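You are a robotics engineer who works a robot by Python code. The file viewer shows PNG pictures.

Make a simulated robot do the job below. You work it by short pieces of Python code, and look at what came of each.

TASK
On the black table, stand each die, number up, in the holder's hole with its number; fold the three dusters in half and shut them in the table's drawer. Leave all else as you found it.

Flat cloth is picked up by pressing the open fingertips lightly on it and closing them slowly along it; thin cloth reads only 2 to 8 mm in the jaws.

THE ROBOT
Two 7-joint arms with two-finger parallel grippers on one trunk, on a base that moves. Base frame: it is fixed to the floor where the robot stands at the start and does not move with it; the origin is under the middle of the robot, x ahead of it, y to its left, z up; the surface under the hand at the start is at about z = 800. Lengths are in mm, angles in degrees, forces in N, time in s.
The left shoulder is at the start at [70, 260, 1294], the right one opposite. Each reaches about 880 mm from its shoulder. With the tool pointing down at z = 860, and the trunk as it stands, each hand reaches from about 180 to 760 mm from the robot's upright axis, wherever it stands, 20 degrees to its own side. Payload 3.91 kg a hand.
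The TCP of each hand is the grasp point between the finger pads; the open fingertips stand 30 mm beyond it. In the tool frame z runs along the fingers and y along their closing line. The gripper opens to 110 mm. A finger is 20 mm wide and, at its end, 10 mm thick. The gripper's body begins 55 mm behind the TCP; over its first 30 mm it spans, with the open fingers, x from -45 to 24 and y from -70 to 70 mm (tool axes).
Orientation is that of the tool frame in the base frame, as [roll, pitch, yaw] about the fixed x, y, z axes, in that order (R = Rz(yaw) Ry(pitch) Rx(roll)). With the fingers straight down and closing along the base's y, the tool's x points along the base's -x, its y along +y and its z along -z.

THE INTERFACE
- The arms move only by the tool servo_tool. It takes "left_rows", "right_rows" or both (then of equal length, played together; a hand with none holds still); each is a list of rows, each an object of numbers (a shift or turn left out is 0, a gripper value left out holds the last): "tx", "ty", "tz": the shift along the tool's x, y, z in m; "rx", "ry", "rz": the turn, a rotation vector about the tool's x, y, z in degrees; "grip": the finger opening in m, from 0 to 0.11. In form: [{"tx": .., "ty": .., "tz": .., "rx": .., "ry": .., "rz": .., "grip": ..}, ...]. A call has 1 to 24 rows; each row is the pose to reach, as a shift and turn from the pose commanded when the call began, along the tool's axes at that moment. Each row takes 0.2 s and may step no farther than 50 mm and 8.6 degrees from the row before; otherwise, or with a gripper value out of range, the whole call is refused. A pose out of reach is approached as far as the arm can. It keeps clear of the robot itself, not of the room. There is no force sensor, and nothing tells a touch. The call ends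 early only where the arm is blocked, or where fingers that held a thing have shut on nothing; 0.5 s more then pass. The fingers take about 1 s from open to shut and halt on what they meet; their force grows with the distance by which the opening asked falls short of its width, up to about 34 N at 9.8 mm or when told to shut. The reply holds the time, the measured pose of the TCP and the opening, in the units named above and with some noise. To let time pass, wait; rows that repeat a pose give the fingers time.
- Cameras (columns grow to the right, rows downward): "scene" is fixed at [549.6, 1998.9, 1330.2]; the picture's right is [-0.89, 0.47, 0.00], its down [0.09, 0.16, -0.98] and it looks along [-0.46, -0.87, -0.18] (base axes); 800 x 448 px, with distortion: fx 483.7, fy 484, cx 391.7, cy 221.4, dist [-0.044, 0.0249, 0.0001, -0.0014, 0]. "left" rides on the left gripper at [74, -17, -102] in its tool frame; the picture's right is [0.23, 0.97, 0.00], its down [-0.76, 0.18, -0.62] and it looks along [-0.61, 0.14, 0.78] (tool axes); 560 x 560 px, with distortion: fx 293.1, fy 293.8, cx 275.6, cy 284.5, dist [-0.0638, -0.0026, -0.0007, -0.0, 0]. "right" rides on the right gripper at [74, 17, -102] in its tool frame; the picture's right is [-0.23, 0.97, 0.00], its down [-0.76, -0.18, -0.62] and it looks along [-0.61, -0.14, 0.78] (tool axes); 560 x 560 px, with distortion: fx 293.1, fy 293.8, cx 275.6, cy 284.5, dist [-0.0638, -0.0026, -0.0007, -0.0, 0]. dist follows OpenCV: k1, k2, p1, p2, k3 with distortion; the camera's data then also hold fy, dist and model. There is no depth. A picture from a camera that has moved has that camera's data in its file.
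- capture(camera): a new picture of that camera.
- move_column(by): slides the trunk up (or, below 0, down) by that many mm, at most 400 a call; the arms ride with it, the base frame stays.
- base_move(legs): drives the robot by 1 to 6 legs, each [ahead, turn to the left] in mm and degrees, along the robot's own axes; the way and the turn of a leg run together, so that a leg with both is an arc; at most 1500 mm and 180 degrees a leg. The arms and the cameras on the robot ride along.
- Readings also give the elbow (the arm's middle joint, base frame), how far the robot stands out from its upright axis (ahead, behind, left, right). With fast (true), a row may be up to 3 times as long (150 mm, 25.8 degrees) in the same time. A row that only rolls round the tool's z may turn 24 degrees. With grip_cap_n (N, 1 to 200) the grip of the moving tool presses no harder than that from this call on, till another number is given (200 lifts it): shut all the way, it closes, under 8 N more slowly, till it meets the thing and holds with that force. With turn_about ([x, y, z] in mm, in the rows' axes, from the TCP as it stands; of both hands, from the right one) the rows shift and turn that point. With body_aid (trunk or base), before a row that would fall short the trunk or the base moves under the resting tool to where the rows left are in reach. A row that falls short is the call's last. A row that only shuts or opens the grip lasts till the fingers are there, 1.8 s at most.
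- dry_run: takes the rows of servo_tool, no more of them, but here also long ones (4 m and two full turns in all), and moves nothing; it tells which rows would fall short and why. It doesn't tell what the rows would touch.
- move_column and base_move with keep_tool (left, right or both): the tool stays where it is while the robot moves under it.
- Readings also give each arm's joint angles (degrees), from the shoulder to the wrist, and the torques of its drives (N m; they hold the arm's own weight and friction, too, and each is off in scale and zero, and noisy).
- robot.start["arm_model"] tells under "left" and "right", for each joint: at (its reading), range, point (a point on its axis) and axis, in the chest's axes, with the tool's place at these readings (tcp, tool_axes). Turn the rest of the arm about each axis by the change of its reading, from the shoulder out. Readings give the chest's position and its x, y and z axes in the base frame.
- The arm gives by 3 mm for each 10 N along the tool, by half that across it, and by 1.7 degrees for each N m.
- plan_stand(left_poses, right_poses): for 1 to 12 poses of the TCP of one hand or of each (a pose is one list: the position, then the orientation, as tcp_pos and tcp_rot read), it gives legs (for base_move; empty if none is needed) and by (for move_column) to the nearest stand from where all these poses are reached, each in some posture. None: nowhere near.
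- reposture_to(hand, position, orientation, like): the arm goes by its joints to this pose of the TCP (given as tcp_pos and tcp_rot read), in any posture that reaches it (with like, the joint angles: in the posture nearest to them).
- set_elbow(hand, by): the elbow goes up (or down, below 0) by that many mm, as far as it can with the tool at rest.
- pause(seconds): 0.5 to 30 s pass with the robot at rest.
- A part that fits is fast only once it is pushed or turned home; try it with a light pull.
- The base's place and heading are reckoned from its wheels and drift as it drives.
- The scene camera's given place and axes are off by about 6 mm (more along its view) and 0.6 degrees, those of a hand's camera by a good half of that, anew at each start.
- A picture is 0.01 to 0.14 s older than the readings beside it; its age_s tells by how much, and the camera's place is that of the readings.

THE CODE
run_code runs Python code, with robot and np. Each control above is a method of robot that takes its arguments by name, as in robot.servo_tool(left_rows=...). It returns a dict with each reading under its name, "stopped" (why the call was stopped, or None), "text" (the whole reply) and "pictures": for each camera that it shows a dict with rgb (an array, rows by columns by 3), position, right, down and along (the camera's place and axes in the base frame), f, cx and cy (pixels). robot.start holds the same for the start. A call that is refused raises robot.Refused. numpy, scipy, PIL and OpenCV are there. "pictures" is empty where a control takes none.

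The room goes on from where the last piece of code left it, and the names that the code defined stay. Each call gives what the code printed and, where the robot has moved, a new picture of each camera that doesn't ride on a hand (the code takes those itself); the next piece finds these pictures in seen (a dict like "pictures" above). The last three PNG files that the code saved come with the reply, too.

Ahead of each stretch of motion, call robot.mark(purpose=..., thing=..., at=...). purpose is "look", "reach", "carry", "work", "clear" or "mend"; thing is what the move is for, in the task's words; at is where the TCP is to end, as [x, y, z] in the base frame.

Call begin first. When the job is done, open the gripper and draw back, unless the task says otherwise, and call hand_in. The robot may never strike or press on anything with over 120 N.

Request:
begin()

```text
The code runs in /workdir/runs/start0.
clock: 0.0
left_tcp_pos: [386.3, 22.4, 838.4]
left_tcp_rot: [180.0, 0.0, -180.0]
left_grip_width: 110.2
left_joint angles: [8.5, -6.6, -36.0, 103.9, -0.8, -114.6, 37.3]
left_joint torques: [11.12, -5.58, 0.06, 5.78, -0.01, 0.02, -0.04]
left_elbow: [150.0, 198.0, 928.0]
right_tcp_pos: [428.1, -466.7, 919.9]
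right_tcp_rot: [-180.0, 0.0, 179.9]
right_grip_width: 110.2
right_joint angles: [84.5, 66.0, -105.7, 105.2, -70.5, -7.5, 128.3]
right_joint torques: [14.92, 1.96, 7.66, 0.43, 0.13, 0.3, -0.08]
right_elbow: [250.0, -594.0, 1268.0]
trunk travel left (down, up): [-804.0, 136.0]
robot x, y, heading: [-4.4, 2.2, -0.0]
stands out: [490.0, 280.0, 320.0, 670.0]
chest position: [0.2, -0.3, 1293.7]
chest axes: [[1.0, 0.0, -0.0001], [0.0, 1.0, 0.0002], [0.0001, -0.0002, 1.0]]
at 0 s; pictures: scene
```

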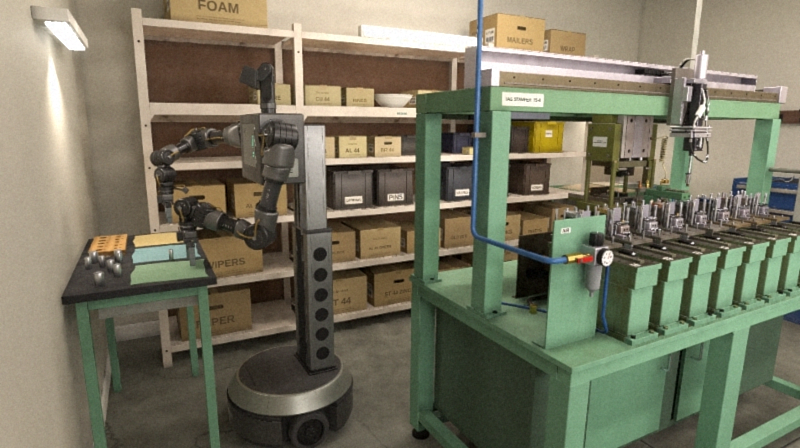

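```python
from PIL import Image
import json
print(robot.start.keys())
for k,v in robot.start.items():
    if k not in('pictures','text'): print(k, v)
sc=robot.start['pictures']['scene']
print({k:v for k,v in sc.items() if k!='rgb'})
L=robot.capture(camera='left'); R=robot.capture(camera='right')
print(L['text'])
pl=L['pictures']['left']; pr=R['pictures']['right']
print({k:v for k,v in pl.items() if k!='rgb'})
print({k:v for k,v in pr.items() if k!='rgb'})
Image.fromarray(pl['rgb']).resize((1120,1120),Image.LANCZOS).save('l.png')
Image.fromarray(pr['rgb']).resize((1120,1120),Image.LANCZOS).save('r.png')
Image.fromarray(sc['rgb'][160:448,30:300]).resize((1080,1152),Image.LANCZOS).save('s.png')
```

```text
dict_keys(['stopped', 'text', 'clock', 'left_tcp_pos', 'left_tcp_rot', 'left_grip_width', 'left_joint angles', 'left_joint torques', 'left_elbow', 'right_tcp_pos', 'right_tcp_rot', 'right_grip_width', 'right_joint angles', 'right_joint torques', 'right_elbow', 'trunk travel left (down, up)', 'robot x, y, heading', 'stands out', 'chest position', 'chest axes', 'pictures', 'arm_model'])
stopped None
clock 0.0
left_tcp_pos [386.3, 22.4, 838.4]
left_tcp_rot [180.0, 0.0, -180.0]
left_grip_width 110.2
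left_joint angles [8.5, -6.6, -36.0, 103.9, -0.8, -114.6, 37.3]
left_joint torques [11.12, -5.58, 0.06, 5.78, -0.01, 0.02, -0.04]
left_elbow [150.0, 198.0, 928.0]
right_tcp_pos [428.1, -466.7, 919.9]
right_tcp_rot [-180.0, 0.0, 179.9]
right_grip_width 110.2
right_joint angles [84.5, 66.0, -105.7, 105.2, -70.5, -7.5, 128.3]
right_joint torques [14.92, 1.96, 7.66, 0.43, 0.13, 0.3, -0.08]
right_elbow [250.0, -594.0, 1268.0]
trunk travel left (down, up) [-804.0, 136.0]
robot x, y, heading [-4.4, 2.2, -0.0]
stands out [490.0, 280.0, 320.0, 670.0]
chest position [0.2, -0.3, 1293.7]
chest axes [[1.0, 0.0, -0.0001], [0.0, 1.0, 0.0002], [0.0001, -0.0002, 1.0]]
arm_model {'left': {'at': [8.47, -6.64, -36.0, 103.87, -0.8, -114.59, 37.29], 'range': [[-66.0, 170.0], [-23.0, 147.0], [-147.0, 147.0], [2.0, 144.0], [-84.0, 84.0], [-115.0, 115.0], [-172.0, 172.0]], 'point': [[69.8, 188.1, 0.0], [69.8, 260.5, 0.0], [86.5, 247.3, -111.5], [149.8, 198.5, -365.9], [329.9, 65.6, -297.4], [386.0, 22.9, -265.1], [386.0, 22.9, -320.1]], 'axis': [[0.0, -1.0, 0.0002], [0.9891, 0.0, 0.1475], [-0.1465, 0.1159, 0.9824], [-0.5952, -0.8036, 0.0061], [-0.3316, 0.2525, 0.909], [-0.6053, -0.796, 0.0003], [-0.0003, 0.0006, 1.0]], 'slides': [False, False, False, False, False, False, False], 'tcp': [386.1, 22.8, -455.1], 'tool_axes': [[-1.0, -0.0007, -0.0003], [-0.0007, 1.0, -0.0006], [0.0003, -0.0006, -1.0]]}, 'right': {'at': [84.47, 65.97, -105.67, 105.22, -70.51, -7.54, 128.33], 'range': [[-66.0, 170.0], [-23.0, 147.0], [-147.0, 147.0], [2.0, 144.0], [-84.0, 84.0], [-115.0, 115.0], [-172.0, 172.0]], 'point': [[69.8, -187.5, 0.1], [69.8, -259.8, 0.1], [115.9, -363.5, -4.3], [249.6, -593.3, -25.6], [434.1, -474.0, -106.4], [427.8, -466.1, -183.3], [427.8, -466.1, -238.3]], 'axis': [[0.0, -1.0, 0.0002], [-0.0963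, -0.0002, -0.9954], [0.4054, -0.9133, -0.039], [0.3383, 0.1103, 0.9346], [0.6141, -0.7784, -0.1305], [0.7851, 0.6194, -0.0003], [0.0003, -0.0008, -1.0]], 'slides': [False, False, False, False, False, False, False], 'tcp': [427.9, -466.2, -373.3], 'tool_axes': [[-1.0, 0.001, -0.0003], [0.001, 1.0, -0.0008], [0.0003, -0.0008, -1.0]]}}
{'position': array([ 549.6, 1998.9, 1330.2]), 'right': array([-0.885 ,  0.4656,  0.    ]), 'down': array([ 0.0858,  0.1632, -0.9829]), 'along': array([-0.4577, -0.8698, -0.1844]), 'f': 483.7, 'cx': 391.7, 'cy': 221.4, 'fy': 484.0, 'dist': array([-0.044 ,  0.0249,  0.0001, -0.0014,  0.    ]), 'model': 'radial', 'age_s': 0.113}
taken
{'position': array([312.2,   5.5, 940.1]), 'right': array([-2.268e-01,  9.739e-01, -1.000e-04]), 'down': array([0.7618, 0.1776, 0.623 ]), 'along': array([ 0.6069,  0.1412, -0.7821]), 'f': 293.1, 'cx': 275.6, 'cy': 284.5, 'fy': 293.8, 'dist': array([-0.0638, -0.0026, -0.0007, -0.    ,  0.    ]), 'model': 'radial', 'age_s': 0.054}
{'position': array([ 354.9, -449.5, 1021.5]), 'right': array([ 2.290e-01,  9.734e-01, -6.000e-04]), 'down': array([ 0.7615, -0.1787,  0.6231]), 'along': array([ 0.6064, -0.1432, -0.7822]), 'f': 293.1, 'cx': 275.6, 'cy': 284.5, 'fy': 293.8, 'dist': array([-0.0638, -0.0026, -0.0007, -0.    ,  0.    ]), 'model': 'radial', 'age_s': 0.036}
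at 0 s; pictures: l.png, r.png, s.png
```

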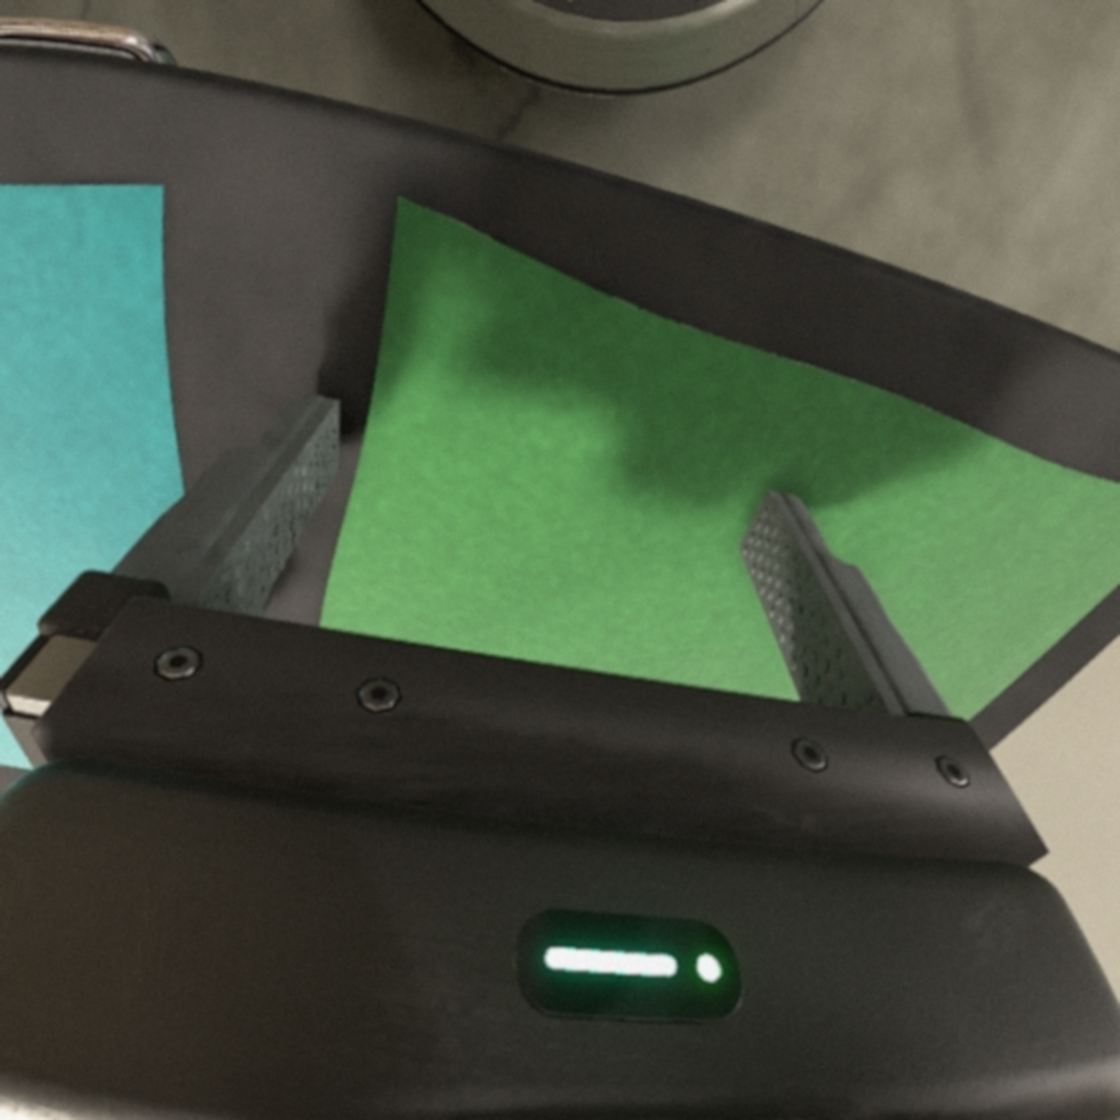

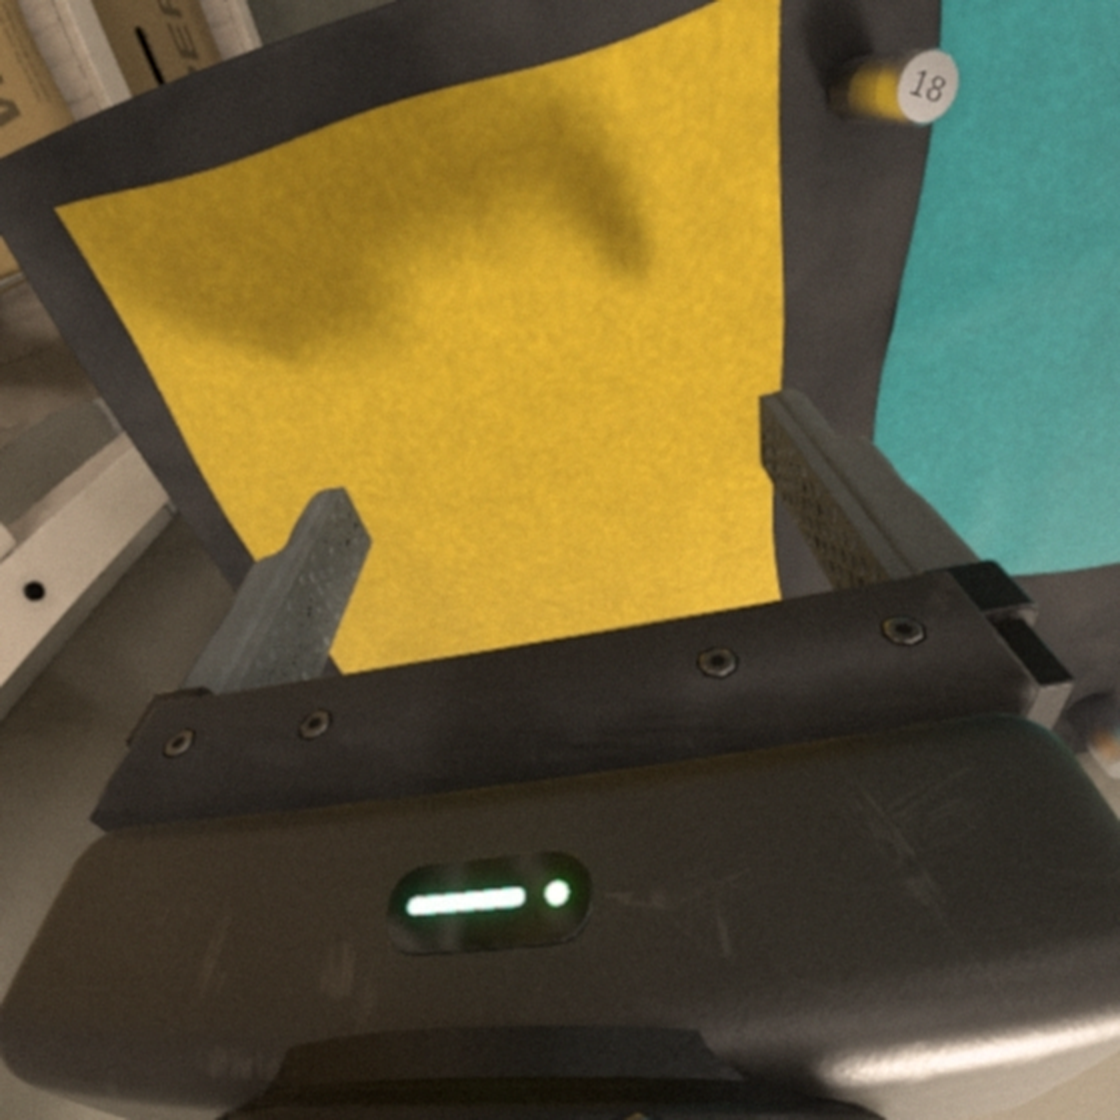

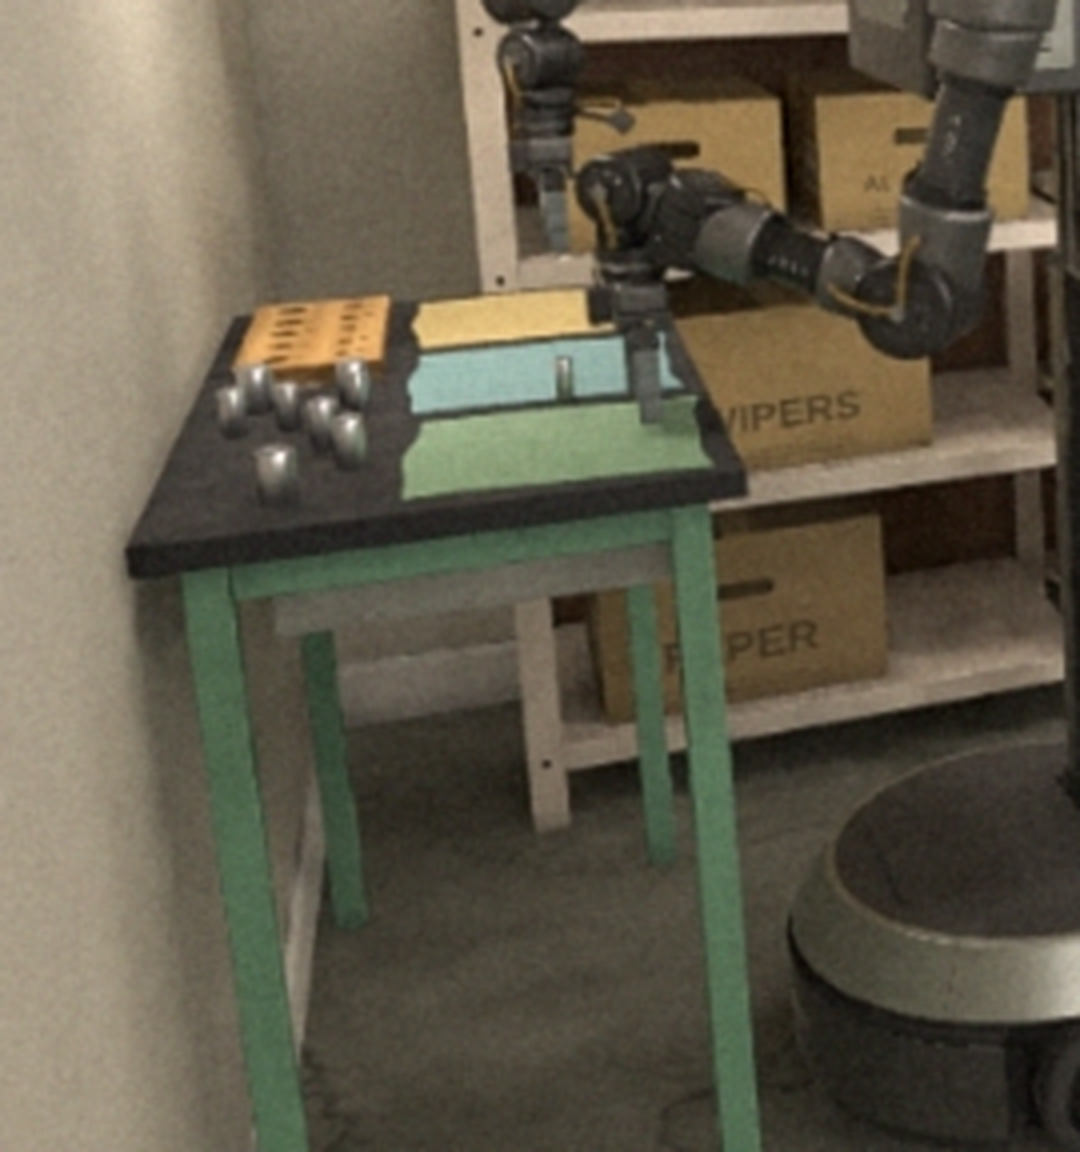

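```python
import cv2
from scipy.spatial.transform import Rotation as Rot
def Kof(p): return np.array([[p['f'],0,p['cx']],[0,p['fy'],p['cy']],[0,0,1.]])
def Rof(p):
    M=np.array([p['right'],p['down'],p['along']],float)
    u,s,vt=np.linalg.svd(M); return u@vt
def proj(p,P):
    P=np.asarray(P,float).reshape(-1,3)
    c=(P-np.asarray(p['position']))@Rof(p).T
    z=c[:,2]; x=c[:,0]/z; y=c[:,1]/z
    k1,k2,p1,p2,k3=p['dist']; r2=x*x+y*y
    d=1+k1*r2+k2*r2**2+k3*r2**3
    xd=x*d+2*p1*x*y+p2*(r2+2*x*x); yd=y*d+p1*(r2+2*y*y)+2*p2*x*y
    uv=np.stack([p['f']*xd+p['cx'],p['fy']*yd+p['cy']],1)
    uv[(z<=0)|(r2>3.2)]=-1e4
    return uv
def ray(p,uv):
    uv=np.asarray(uv,float).reshape(-1,1,2)
    n=cv2.undistortPointsIter(uv,Kof(p),np.asarray(p['dist'],float),None,None,(3,100,1e-9)).reshape(-1,2)
    d=np.c_[n,np.ones(len(n))]@Rof(p)
    return d/np.linalg.norm(d,axis=1,keepdims=True)
def onz(p,uv,z):
    d=ray(p,uv); o=np.asarray(p['position'],float)
    t=(z-o[2])/d[:,2]
    return o+d*t[:,None]
def tri(obs):
    A=np.zeros((3,3));b=np.zeros(3)
    for p,uv in obs:
        d=ray(p,uv)[0];M=np.eye(3)-np.outer(d,d);A+=M;b+=M@np.asarray(p['position'])
    X=np.linalg.solve(A,b)
    return X,[float(np.linalg.norm(proj(p,X)[0]-np.array(uv))) for p,uv in obs]
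def ortho(p,z,x0,x1,y0,y1,s=1.0,grid=50):
    # image: up = +x, left = +y
    xs=np.arange(x1,x0,-1/s); ys=np.arange(y1,y0,-1/s)
    X,Y=np.meshgrid(xs,ys,indexing='ij')
    uv=proj(p,np.c_[X.ravel(),Y.ravel(),np.full(X.size,z)]).astype(np.float32)
    im=cv2.remap(np.ascontiguousarray(p['rgb']),uv[:,0].reshape(X.shape),uv[:,1].reshape(X.shape),cv2.INTER_CUBIC)
    if grid:
        ov=im.copy()
        for x in np.arange(np.ceil(x0/grid)*grid,x1,grid):
            r=int(round((x1-x)*s)); cv2.line(ov,(0,r),(im.shape[1],r),(255,255,255),1)
        for y in np.arange(np.ceil(y0/grid)*grid,y1,grid):
            c=int(round((y1-y)*s)); cv2.line(ov,(c,0),(c,im.shape[0]),(255,255,255),1)
        im=cv2.addWeighted(im,0.8,ov,0.2,0)
        for x in np.arange(np.ceil(x0/grid)*grid,x1,grid):
            r=int(round((x1-x)*s)); cv2.putText(im,str(int(x)),(0,r-2),0,0.4,(255,60,60),1)
        for y in np.arange(np.ceil(y0/grid)*grid,y1,grid):
            c=int(round((y1-y)*s)); cv2.putText(im,str(int(y)),(c+1,12),0,0.4,(255,60,60),1)
    return im
def save(im,n): Image.fromarray(im).save(n)
sc0=sc; pl0=pl; pr0=pr
save(ortho(sc,800,200,1000,-750,350,1.0),'o1.png')
save(ortho(pl,800,200,1000,-750,350,1.0),'o2.png')
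save(ortho(pr,800,200,1000,-750,350,1.0),'o3.png')
def S(u,v): return (30+u/4-0.375,160+v/4-0.375)
for n,uv in dict(nearL=(130,548),nearR=(745,465),farL=(235,318),farR=(665,285)).items(): print(n,onz(sc,S(*uv),800))
```

```text
nearL [[810.10564346 177.47543724 800.        ]]
nearR [[325.58260731 166.63932026 800.        ]]
farL [[ 805.764291   -784.27978321  800.        ]]
farR [[ 299.97267988 -749.41305252  800.        ]]
at 0 s; pictures: o1.png, o2.png, o3.png
```

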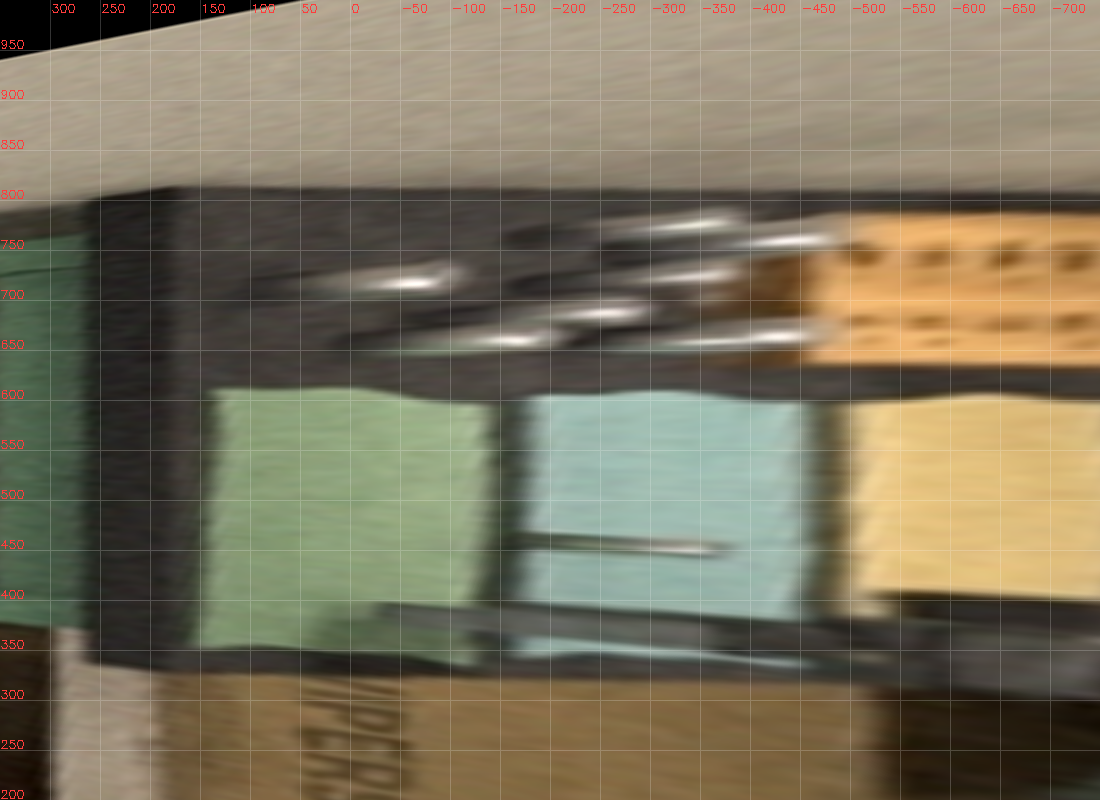

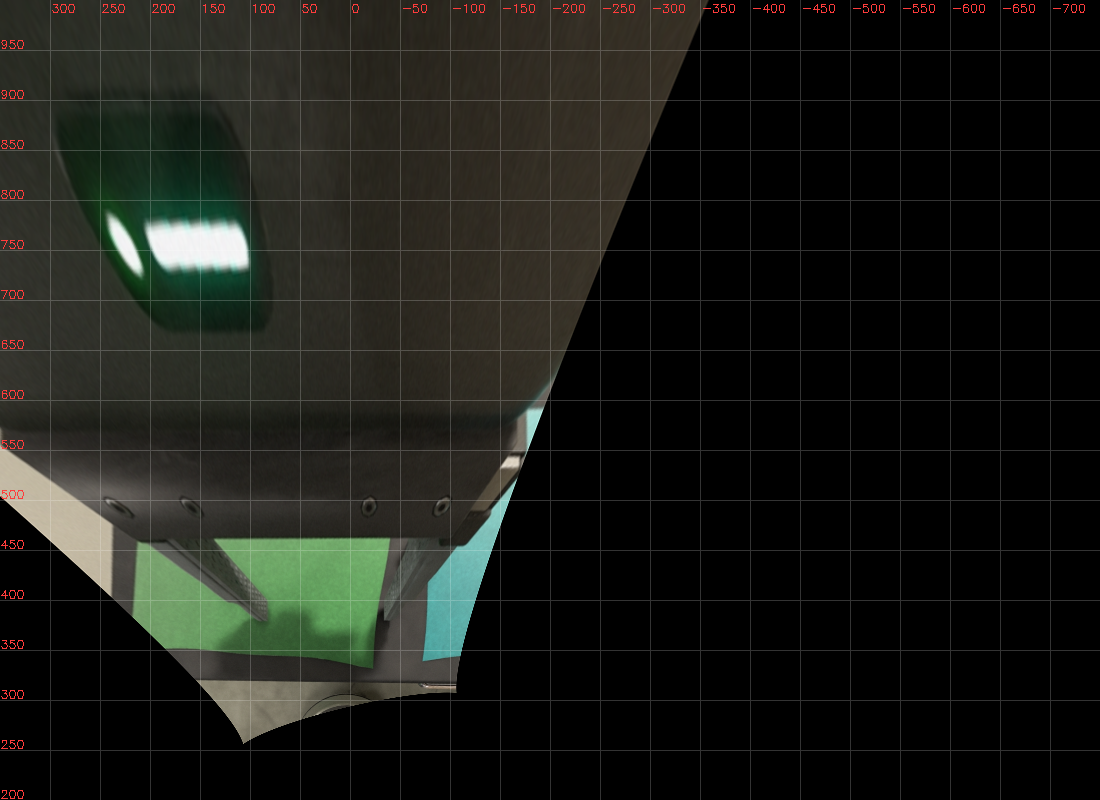

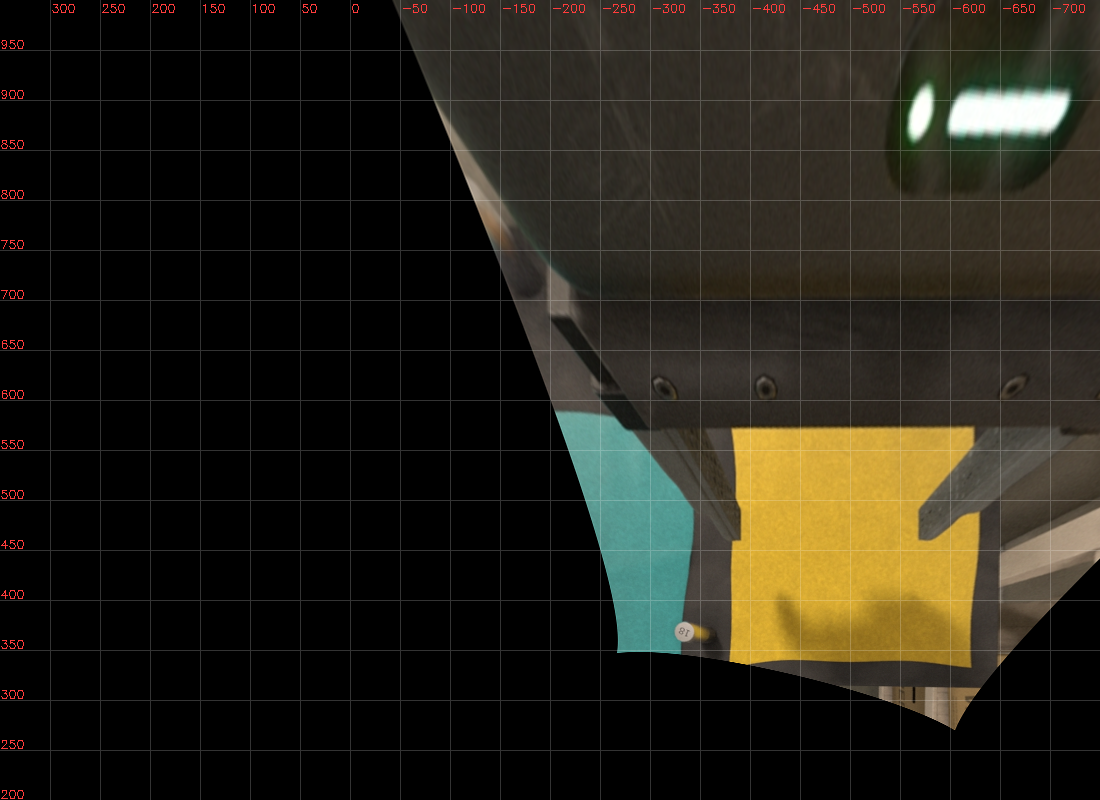

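```python
from scipy.optimize import least_squares
from scipy.spatial.transform import Slerp
AM=robot.start['arm_model']
def fk(h,q,pts=False):
    m=AM[h]; T=np.eye(4); P=[]
    for i in range(7):
        a=np.array(m['axis'][i]);a=a/np.linalg.norm(a);p=np.array(m['point'][i])
        P.append(T[:3,:3]@p+T[:3,3])
        Rr=Rot.from_rotvec(a*np.radians(q[i]-m['at'][i])).as_matrix()
        Ti=np.eye(4);Ti[:3,:3]=Rr;Ti[:3,3]=p-Rr@p;T=T@Ti
    pos=T[:3,:3]@np.array(m['tcp'])+T[:3,3]; Rm=T[:3,:3]@np.array(m['tool_axes']).T
    return (pos,Rm,np.array(P)) if pts else (pos,Rm)
def E(r): return Rot.from_euler('xyz',r,degrees=True).as_matrix()
def toE(M): return Rot.from_matrix(M).as_euler('xyz',degrees=True)
RD=E([180,0,180])
def down(yaw=0,pitch=0,roll=0):
    # yaw about base z from the standard down pose; pitch>0 leans the fingers forward (away from the hand camera)
    return Rot.from_euler('z',yaw,degrees=True).as_matrix()@Rot.from_euler('y',-pitch,degrees=True).as_matrix()@Rot.from_euler('x',roll,degrees=True).as_matrix()@RD
st={k:v for k,v in robot.start.items()}
cmd={h:(np.array(st[h+'_tcp_pos'],float),RD.copy()) for h in('left','right')}
def upd(r):
    for k,v in r.items():
        if k not in('pictures',): st[k]=v
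def meas(h): return np.array(st[h+'_tcp_pos'],float),E(st[h+'_tcp_rot'])
def rowof(h,P,Rm,g=None,base=None):
    p0,R0=base or cmd[h]
    t=R0.T@(np.asarray(P,float)-p0)/1000; rv=Rot.from_matrix(R0.T@Rm).as_rotvec(degrees=True)
    d=dict(tx=float(t[0]),ty=float(t[1]),tz=float(t[2]),rx=float(rv[0]),ry=float(rv[1]),rz=float(rv[2]))
    if g is not None: d['grip']=float(np.clip(g,0,110))/1000
    return d
def dry(h,poses):
    r=robot.dry_run(**{h+'_rows':[rowof(h,P,Rm) for P,Rm in poses]}); return r['text']
print(dry('left',[((400,60,950),down()),((430,120,1060),down(-10,15))]))
print(dry('right',[((600,-450,950),down()),((700,-450,900),down())]))
# scene camera correction from points seen by the hand cameras
pts3=[(332,-22,800),(312,-648,800),(352,222,800)]
save(cv2.resize(sc['rgb'][215:315,50:230],None,fx=7,fy=7,interpolation=cv2.INTER_CUBIC),'s.png')
for h in('left','right'):
    p,Rm,P=fk(h,st[h+'_joint angles'],True); print(h,p,np.round(P))
```

```text
left hand would fall short: row 1, 2 (row 1: joint 6 at its end (1 is at the shoulder); short by 115.0 mm and 0.0 degrees; another posture of the arm reaches the last pose; with body_aid the robot looks for a place from which the rows are in reach)
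right hand would fall short: row 2 (row 2: joint 3 at its end (1 is at the shoulder); short by 27.0 mm and 0.0 degrees; another posture of the arm reaches the last pose; with body_aid the robot looks for a place from which the rows are in reach)
left [ 386.37439432   23.13986392 -454.94417005] [[  70.  188.    0.]
 [  70.  260.   -0.]
 [  87.  247. -112.]
 [ 150.  199. -366.]
 [ 330.   66. -297.]
 [ 386.   23. -265.]
 [ 386.   23. -320.]]
right [ 427.8227126  -466.44358434 -373.23771053] [[  70. -188.    0.]
 [  70. -260.    0.]
 [ 116. -364.   -4.]
 [ 249. -593.  -26.]
 [ 434. -474. -106.]
 [ 428. -466. -183.]
 [ 428. -466. -238.]]
at 0 s; pictures: scene, s.png
```

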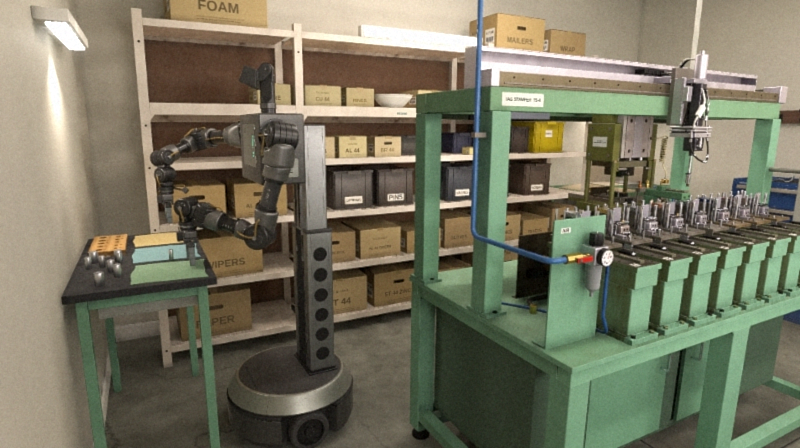

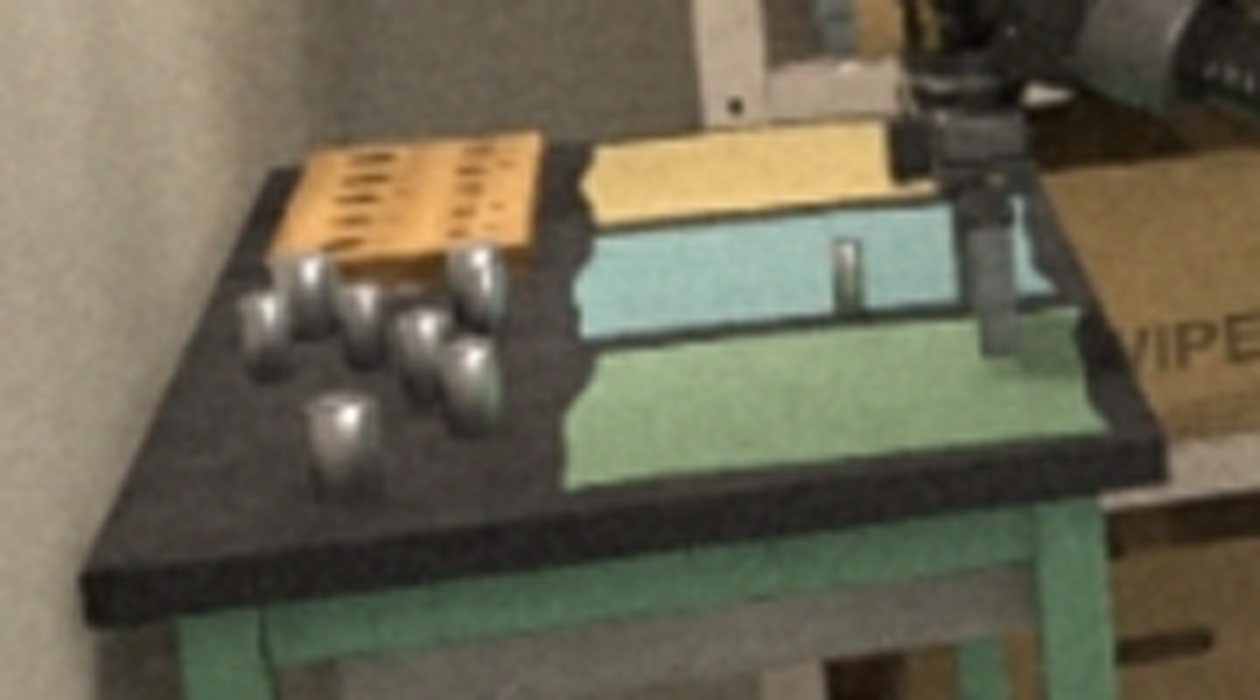

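```python
def avg(cam,n=6):
    ims=[]
    for i in range(n):
        p=robot.capture(camera=cam)['pictures'][cam]; ims.append(p['rgb'].astype(np.float32))
    p=dict(p); p['rgb']=np.clip(np.mean(ims,0),0,255).round().astype(np.uint8); return p
sc=avg('scene',12)
Z=lambda u,v:(50+(u+.5)/7-.5,215+(v+.5)/7-.5)
C3=np.array([(352,221,801),(332,-22,801),(340,-73,801),(321,240,800)]); C2=np.array([Z(1110,430),Z(1080,308),Z(1055,293),Z(1165,432)])
def rotcam(p,rv):
    q=dict(p); M=Rot.from_rotvec(rv,degrees=True).as_matrix()
    for k in('right','down','along'): q[k]=M@np.asarray(p[k])
    return q
f=lambda rv: np.r_[(proj(rotcam(sc,rv),C3)-C2).ravel(),0.5*rv]
so=least_squares(f,np.zeros(3)); print(so.x,so.fun.round(2)); SCRV=so.x
def scn(n=6): return rotcam(avg('scene',n),SCRV)
sc=rotcam(sc,SCRV)
for n,uv in dict(tabBL=Z(80,572),tabBR=Z(268,170),gFL=Z(565,490),gFR=Z(595,352),bFL=Z(582,340),bFR=Z(592,236),yFL=Z(595,225),yFR=Z(595,146),
   d0=Z(848,313),d1=Z(347,492),d2=Z(472,428),d3=Z(428,397),d4=Z(265,372),d5=Z(367,364),d6=Z(312,335),d7=Z(478,326)).items(): print(n,onz(sc,uv,800).round())
for n,uv in dict(shelfpost=(168,366),legFR=(196,375),legBR=(117,391),wallbase=(108,400),wallcorner=(110,341),bench=(420,437)).items(): print(n,onz(sc,uv,0).round())
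save(cv2.resize(sc['rgb'][215:315,50:230],None,fx=7,fy=7,interpolation=cv2.INTER_CUBIC),'s.png')
save(cv2.resize(sc['rgb'][50:448,30:450],None,fx=3,fy=3,interpolation=cv2.INTER_CUBIC),'s2.png')
```

```text
[ 0.5458155  -0.12790927 -0.34176795] [-1.04 -0.19  0.12  0.37  0.02 -0.2   0.91  0.03  0.27 -0.06 -0.17]
tabBL [[796. 231. 800.]]
tabBR [[ 782. -659.  800.]]
gFL [[599. 202. 800.]]
gFR [[584. -59. 800.]]
bFL [[591. -90. 800.]]
bFR [[ 584. -352.  800.]]
yFL [[ 582. -383.  800.]]
yFR [[ 581. -638.  800.]]
d0 [[453. -82. 800.]]
d1 [[694. 157. 800.]]
d2 [[642.  68. 800.]]
d3 [[665.  -5. 800.]]
d4 [[746. -98. 800.]]
d5 [[697. -90. 800.]]
d6 [[ 728. -171.  800.]]
d7 [[ 644. -149.  800.]]
shelfpost [[ 485. -801.    0.]]
legFR [[ 356. -621.    0.]]
legBR [[ 736. -632.    0.]]
wallbase [[ 774. -558.    0.]]
wallcorner [[  789. -1321.     0.]]
bench [[-446.  404.    0.]]
at 0 s; pictures: s.png, s2.png
```

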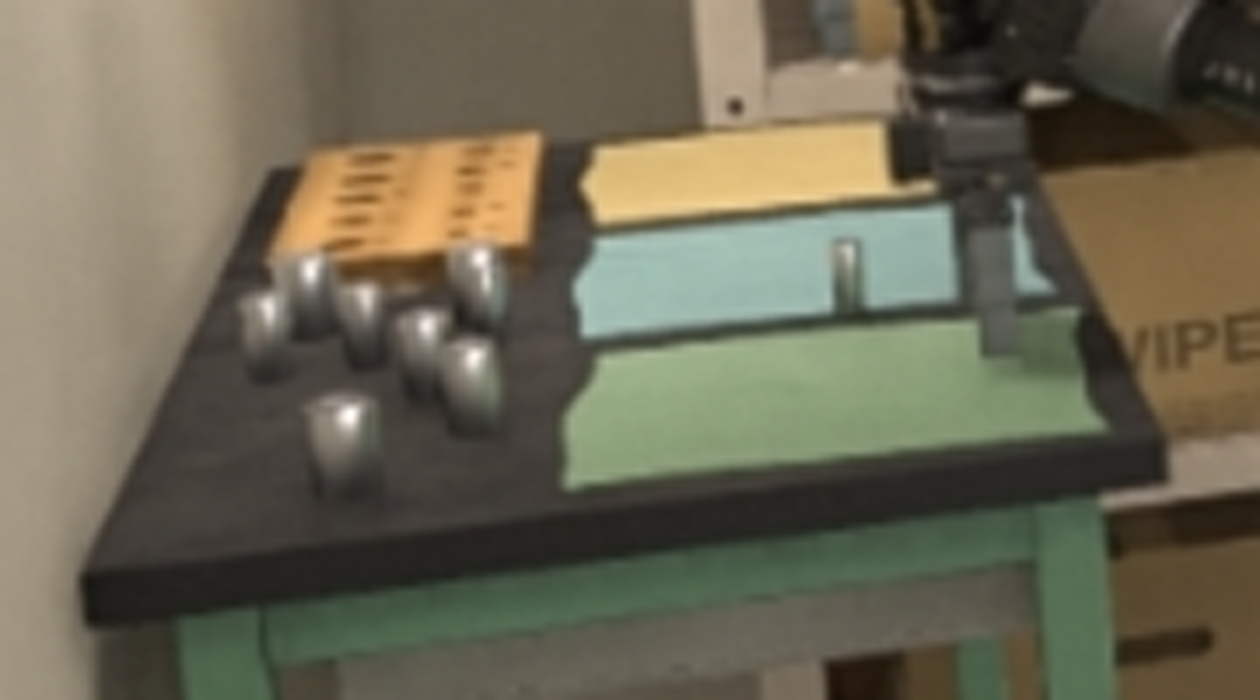

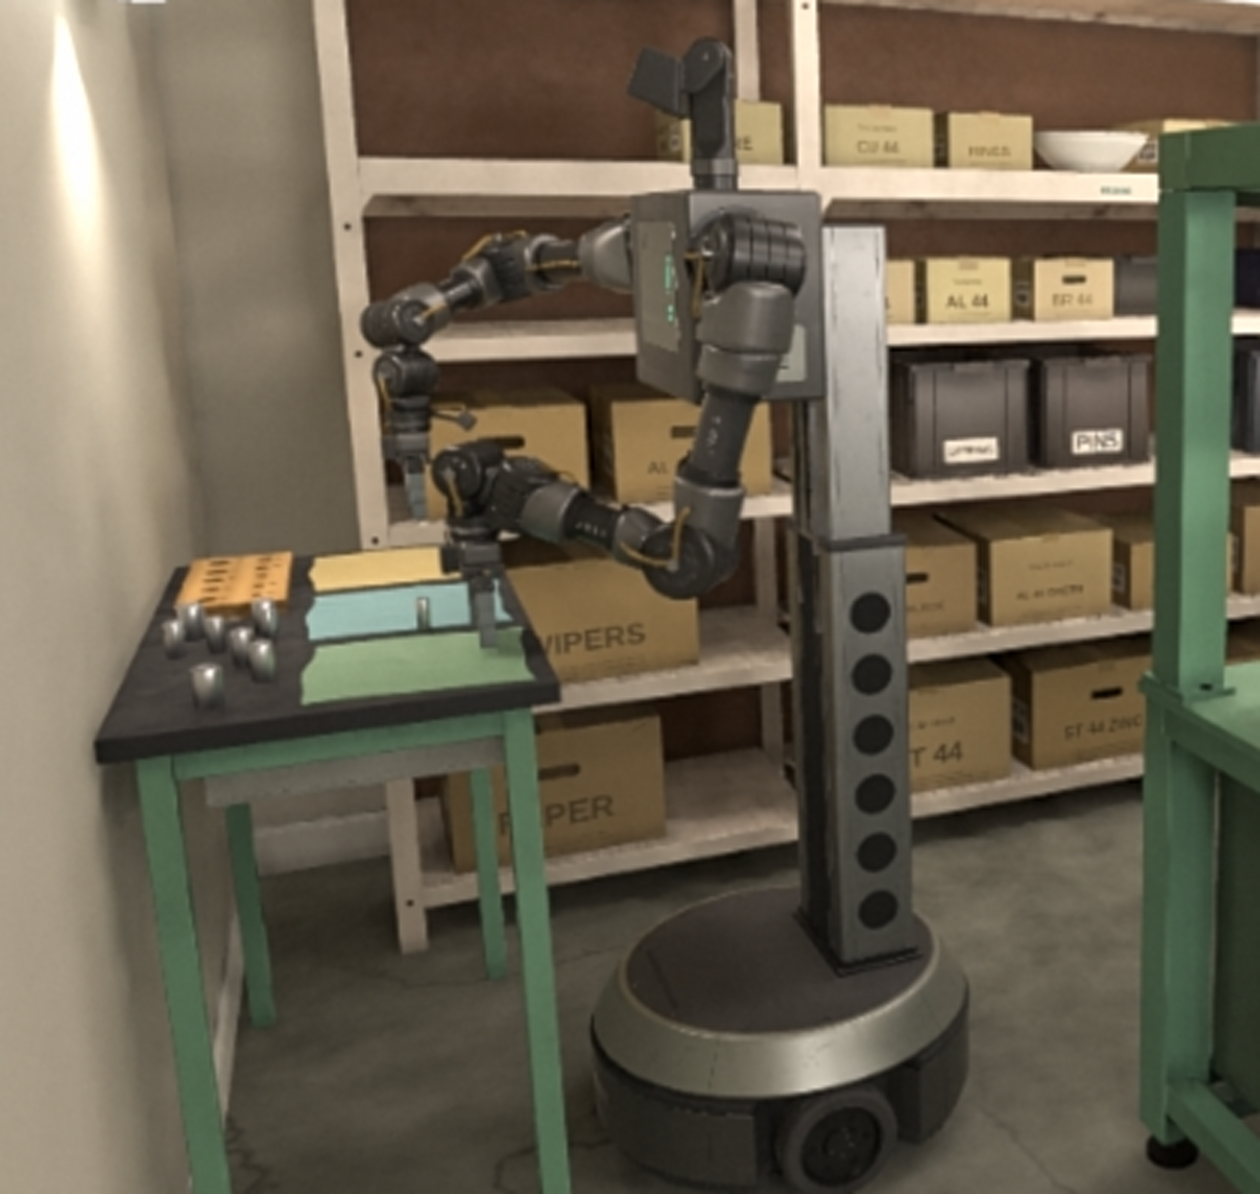

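```python
def interp(start,wps,step=40,astep=7.5,smooth=True):
    # wps: list of (P,R[,grip]); returns list of (P,R,grip)
    out=[];p0,R0=start[0],start[1]
    for w in wps:
        P=np.asarray(w[0],float);Rm=w[1];g=w[2] if len(w)>2 else None
        s=w[3] if len(w)>3 else step
        rv=Rot.from_matrix(R0.T@Rm).as_rotvec(degrees=True)
        n=max(1,int(np.ceil(np.linalg.norm(P-p0)/s-1e-6)),int(np.ceil(np.linalg.norm(rv)/astep-1e-6)))
        for i in range(1,n+1):
            t=i/n; out.append((p0+(P-p0)*t,R0@Rot.from_rotvec(rv*t,degrees=True).as_matrix(),g))
        p0,R0=P,Rm
    return out
def dryp(h,wps):
    ps=interp(cmd[h],wps); r=robot.dry_run(**{h+'_rows':[rowof(h,P,Rm) for P,Rm,g in ps]}); return len(ps),r['text']
print(dryp('left',[((390,30,920),down(0,10)),((450,120,1040),down(-10,15))]))
print(dryp('left',[((390,30,920),down(0,20)),((450,120,1040),down(-10,35))]))
print(dryp('left',[((390,60,880),down(0,10)),((450,250,950),down(-10,20))]))
RP=[list(P)+list(toE(down(0,12))) for P in [(694,165,858),(746,-90,858),(362,-355,858),(730,-580,900),(730,-580,860),(694,165,920),(650,-330,860)]]
print(robot.plan_stand(right_poses=RP)['text'])
print(robot.servo_tool.__doc__)
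```

```text
(8, 'left hand would fall short: row 1, 2, 3, 4, 5, 6, 7, 8 (row 1: joint 6 at its end (1 is at the shoulder); short by 20.0 mm and 2.0 degrees; another posture of the arm reaches the last pose; with body_aid the robot looks for a place from which the rows are in reach)')
(8, 'left hand would fall short: row 3, 4, 5, 6, 7, 8 (row 3: joint 6 at its end (1 is at the shoulder); short by 26.0 mm and 6.0 degrees; another posture of the arm reaches the last pose; with body_aid the robot looks for a place from which the rows are in reach)')
(8, 'left hand would fall short: row 2, 3, 4, 5, 6, 7, 8 (row 2: joint 6 at its end (1 is at the shoulder); short by 10.0 mm and 2.0 degrees; another posture of the arm reaches the last pose; with body_aid the robot looks for a place from which the rows are in reach)')
legs: [[0.0, -45.0], [212.1, 0.0], [0.0, 105.0]]
by: 0.0
None
at 0 s; pictures: scene
```

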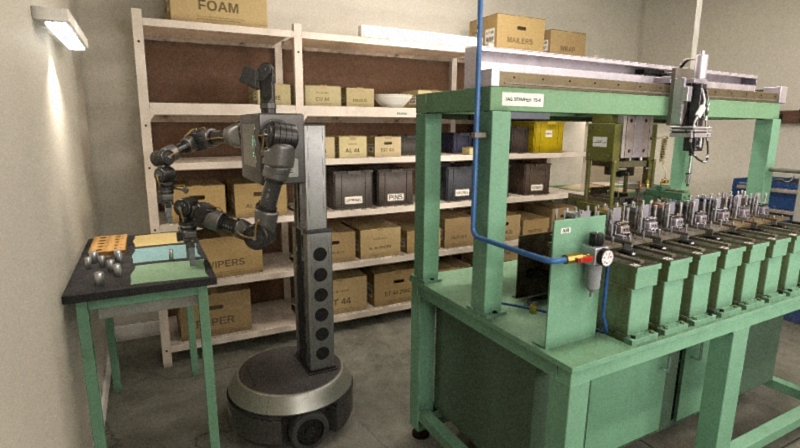

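```python
def fkJ(h,q):
    m=AM[h]; Rm=np.eye(3); t=np.zeros(3); P=[];A=[]
    for i in range(7):
        a=np.array(m['axis'][i]);a=a/np.linalg.norm(a);p=np.array(m['point'][i])
        P.append(Rm@p+t);A.append(Rm@a)
        th=np.radians(q[i]-m['at'][i]);K=np.array([[0,-a[2],a[1]],[a[2],0,-a[0]],[-a[1],a[0],0]])
        Rr=np.eye(3)+np.sin(th)*K+(1-np.cos(th))*K@K
        t=t+Rm@(p-Rr@p);Rm=Rm@Rr
    pos=Rm@np.array(m['tcp'])+t;Ro=Rm@np.array(m['tool_axes']).T
    P=np.array(P);A=np.array(A)
    J=np.r_[np.cross(A,pos-P).T,A.T*300]*np.pi/180
    return pos,Ro,P,J
def ik(h,P,Rm,stand,q0,it=60,center=0.0):
    # stand=(x,y,heading,chest z)
    Rz=Rot.from_euler('z',stand[2],degrees=True).as_matrix()
    Pc=Rz.T@(np.asarray(P,float)-np.array([stand[0],stand[1],stand[3]]));Rc=Rz.T@Rm
    lo,hi=np.array(AM[h]['range']).T;q=np.array(q0,float);mid=(lo+hi)/2;hw=(hi-lo)/2
    for k in range(it):
        pos,Ro,Pt,J=fkJ(h,q)
        e=np.r_[Pc-pos,Rot.from_matrix(Rc@Ro.T).as_rotvec()*300]
        Ji=J.T@np.linalg.inv(J@J.T+0.3*np.eye(6))
        dq=Ji@e
        if center and k<it-8:
            g=-((q-mid)/hw)**5/hw*300*center; dq+=(np.eye(7)-np.linalg.pinv(J)@J)@g
        elif np.linalg.norm(e)<0.05: break
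        dq*=min(1,15/max(np.abs(dq).max(),1e-9)); q=np.clip(q+dq,lo,hi)
    pos,Ro,Pt,J=fkJ(h,q);e=np.r_[Pc-pos,Rot.from_matrix(Rc@Ro.T).as_rotvec()*300]
    return q,np.linalg.norm(e),Pt@Rz.T+np.array([stand[0],stand[1],stand[3]]),np.minimum(q-lo,hi-q)
qR=st['right_joint angles']
tg=[(694,170,858),(694,170,930),(746,-85,858),(362,-355,858),(453,-50,858),(725,-560,920),(725,-560,865),(650,-330,865)]
for stand in [(140,-60,0,1294),(140,-60,15,1294),(140,-60,25,1294),(140,-60,15,1200),(90,0,20,1294),(90,0,10,1200),(180,-100,15,1294),(150,-150,30,1294)]:
    print(stand)
    for P in tg:
        q,e,Pt,mg=ik('right',P,down(0,12),stand,qR,center=1)
        print('   ',P,q.round(),round(e,1),'elb',Pt[3].round(),'m',mg.min().round())
```

```text
(140, -60, 0, 1294)
    (694, 170, 858) [  76.  -23. -144.   24.  -56.   22.  172.] 288.3 elb [ 534. -155. 1184.] m 0.0
    (694, 170, 930) [  85.  -23. -131.   30.  -63.   18.  171.] 252.0 elb [ 546. -150. 1246.] m 0.0
    (746, -85, 858) [ 74.  -2. -98.  55. -68. -19. 145.] 0.0 elb [ 571. -275. 1185.] m 16.0
    (362, -355, 858) [  79.   34. -147.  144.  -37.  -71.  172.] 60.9 elb [ 521. -518. 1205.] m 0.0
    (453, -50, 858) [  68.   -9. -109.  112.  -84.  -38.  172.] 216.8 elb [ 547. -229. 1145.] m 0.0
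    (725, -560, 920) [  82.   54. -101.   73.  -60.   -3.  109.] 0.0 elb [ 453. -609. 1254.] m 24.0
    (725, -560, 865) [ 74.  52. -99.  67. -55.  -4. 106.] 0.0 elb [ 458. -597. 1219.] m 29.0
    (650, -330, 865) [  76.   39. -103.  102.  -64.  -26.  149.] 0.0 elb [ 512. -534. 1210.] m 20.0
(140, -60, 15, 1294)
    (694, 170, 858) [ 70. -23. -88.  16. -68. -25. 142.] 41.7 elb [ 535.  -41. 1180.] m 0.0
    (694, 170, 930) [ 80. -22. -97.  34. -77. -14. 160.] 0.0 elb [ 554.  -43. 1232.] m 1.0
    (746, -85, 858) [  75.   20. -100.   80.  -69.  -23.  163.] 0.0 elb [ 641. -302. 1194.] m 9.0
    (362, -355, 858) [ 22.  69. -92. 144. -51. -78. 156.] 41.1 elb [ 422. -608. 1143.] m 0.0
    (453, -50, 858) [  72.   -2. -117.  123.  -84.  -38.  172.] 327.9 elb [ 606. -161. 1164.] m 0.0
    (725, -560, 920) [ 77.  80. -98.  87. -57.  -6. 112.] 0.0 elb [ 461. -622. 1267.] m 27.0
    (725, -560, 865) [ 68.  76. -98.  82. -49.  -5. 110.] 0.0 elb [ 474. -612. 1244.] m 35.0
    (650, -330, 865) [  71.   60. -102.  115.  -62.  -31.  154.] 0.0 elb [ 549. -545. 1218.] m 18.0
(140, -60, 25, 1294)
    (694, 170, 858) [ 71.  -5. -91.  48. -75. -26. 166.] 0.0 elb [ 605.  -56. 1173.] m 6.0
    (694, 170, 930) [ 77.  -4. -86.  56. -84. -25. 172.] 10.4 elb [ 622.  -61. 1212.] m 0.0
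    (746, -85, 858) [  75.   35. -101.   92.  -69.  -25.  171.] 0.0 elb [ 679. -305. 1201.] m 1.0
    (362, -355, 858) [-12.  66. -60. 144. -78. -85. 172.] 68.2 elb [ 435. -578. 1116.] m 0.0
    (453, -50, 858) [  75.    1. -124.  130.  -84.  -38.  172.] 404.8 elb [ 633.  -98. 1178.] m 0.0
    (725, -560, 920) [  72.   95. -100.   92.  -51.   -4.  112.] 0.0 elb [ 469. -612. 1290.] m 33.0
    (725, -560, 865) [  63.   90. -103.   87.  -39.   -3.  113.] 0.0 elb [ 493. -600. 1275.] m 44.0
    (650, -330, 865) [  64.   75. -100.  122.  -56.  -34.  153.] 0.0 elb [ 566. -543. 1234.] m 19.0
(140, -60, 15, 1200)
    (694, 170, 858) [ 83. -21. -99.  38. -78. -10. 164.] 0.0 elb [ 560.  -46. 1156.] m 2.0
    (694, 170, 930) [  94.  -20. -103.   47.  -80.    1.  172.] 0.8 elb [ 568.  -52. 1217.] m 0.0
    (746, -85, 858) [  88.   22. -103.   90.  -74.  -14.  172.] 5.2 elb [ 654. -307. 1179.] m 0.0
    (362, -355, 858) [ 109.  144. -147.  144.   46.  -99.   10.] 375.9 elb [  73. -591. 1079.] m 0.0
    (453, -50, 858) [ 102.  -13. -126.  136.  -63.  -23.  172.] 396.4 elb [ 592.  -93. 1259.] m 0.0
    (725, -560, 920) [  95.   83. -100.   92.  -74.   -4.  114.] 0.0 elb [ 448. -631. 1202.] m 10.0
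    (725, -560, 865) [ 84.  81. -99.  89. -64.  -5. 113.] 0.0 elb [ 454. -627. 1186.] m 20.0
    (650, -330, 865) [  93.   62. -112.  126.  -70.  -22.  166.] 0.0 elb [ 555. -549. 1199.] m 6.0
(90, 0, 20, 1294)
    (694, 170, 858) [ 73.  -4. -93.  44. -71. -22. 156.] 0.0 elb [ 560.  -42. 1180.] m 13.0
    (694, 170, 930) [  83.   -2. -100.   56.  -75.  -12.  169.] 0.0 elb [ 580.  -50. 1243.] m 3.0
    (746, -85, 858) [ 74.  34. -98.  80. -65. -21. 153.] 0.0 elb [ 606. -288. 1200.] m 19.0
    (362, -355, 858) [  23.   88. -114.  141.   21.  -55.   94.] 0.0 elb [ 378. -574. 1253.] m 3.0
    (453, -50, 858) [  74.   16. -119.  130.  -82.  -41.  172.] 293.2 elb [ 603. -173. 1179.] m 0.0
    (725, -560, 920) [ 75.  81. -99.  67. -55.   5.  98.] 0.0 elb [ 451. -538. 1267.] m 29.0
    (725, -560, 865) [ 65.  77. -99.  61. -46.   8. 100.] 0.0 elb [ 466. -524. 1241.] m 38.0
    (650, -330, 865) [ 67.  73. -98. 107. -54. -24. 138.] 0.0 elb [ 485. -508. 1236.] m 30.0
(90, 0, 10, 1200)
    (694, 170, 858) [  84.  -22. -103.   30.  -74.   -4.  153.] 0.0 elb [ 507.  -20. 1158.] m 1.0
    (694, 170, 930) [  94.  -20. -107.   40.  -77.    5.  161.] 0.0 elb [ 518.  -30. 1216.] m 3.0
    (746, -85, 858) [  89.   20. -105.   76.  -69.   -9.  156.] 0.0 elb [ 581. -281. 1183.] m 15.0
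    (362, -355, 858) [  80.   83. -117.  144.  -75.  -47.  172.] 126.1 elb [ 339. -598. 1174.] m 0.0
    (453, -50, 858) [  99.    1. -125.  135.  -66.  -25.  172.] 296.9 elb [ 572. -162. 1245.] m 0.0
    (725, -560, 920) [  97.   67. -107.   63.  -69.    6.   98.] 0.0 elb [ 436. -544. 1211.] m 15.0
    (725, -560, 865) [  86.   66. -103.   61.  -63.    5.   97.] 0.0 elb [ 442. -539. 1182.] m 21.0
    (650, -330, 865) [  90.   60. -107.  108.  -68.  -15.  146.] 0.0 elb [ 469. -515. 1192.] m 16.0
(180, -100, 15, 1294)
    (694, 170, 858) [ 63. -23. -59.  19. -61. -55. 127.] 62.0 elb [ 567.  -87. 1153.] m 0.0
    (694, 170, 930) [ 78. -23. -92.  28. -78. -20. 160.] 72.6 elb [ 587.  -77. 1224.] m 0.0
    (746, -85, 858) [  75.   15. -101.   83.  -72.  -25.  172.] 0.2 elb [ 679. -308. 1190.] m 0.0
    (362, -355, 858) [  25.   59. -109.  144.  -33.  -93.  147.] 50.6 elb [ 477. -611. 1093.] m 0.0
    (453, -50, 858) [  71.  -13. -118.  120.  -84.  -37.  172.] 367.3 elb [ 612. -139. 1159.] m 0.0
    (725, -560, 920) [ 76.  83. -98. 101. -58. -12. 121.] 0.0 elb [ 484. -672. 1270.] m 26.0
    (725, -560, 865) [ 66.  79. -98.  96. -48. -13. 118.] 0.0 elb [ 498. -662. 1249.] m 36.0
    (650, -330, 865) [  73.   54. -108.  123.  -65.  -37.  169.] 0.0 elb [ 614. -552. 1214.] m 3.0
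(150, -150, 30, 1294)
    (694, 170, 858) [  75.  -23. -124.   19.  -65.    9.  171.] 5.4 elb [ 534.  -30. 1191.] m 0.0
    (694, 170, 930) [ 80. -15. -93.  31. -78. -16. 166.] 0.0 elb [ 579.  -52. 1230.] m 6.0
    (746, -85, 858) [ 66.  29. -85.  86. -81. -32. 172.] 11.4 elb [ 694. -316. 1158.] m 0.0
    (362, -355, 858) [  19.   55. -108.  144.  -29. -102.  159.] 47.7 elb [ 546. -561. 1064.] m 0.0
    (453, -50, 858) [  71.   -4. -115.  120.  -84.  -36.  172.] 397.7 elb [ 618. -118. 1161.] m 0.0
    (725, -560, 920) [  71.   99. -101.  108.  -51.  -13.  126.] 0.0 elb [ 507. -681. 1297.] m 33.0
    (725, -560, 865) [  61.   93. -104.  102.  -38.  -14.  124.] 0.0 elb [ 533. -667. 1284.] m 42.0
    (650, -330, 865) [  66.   66. -103.  127.  -65.  -40.  172.] 17.9 elb [ 648. -548. 1216.] m 0.0
at 0 s; pictures: none, as the robot has not moved
```

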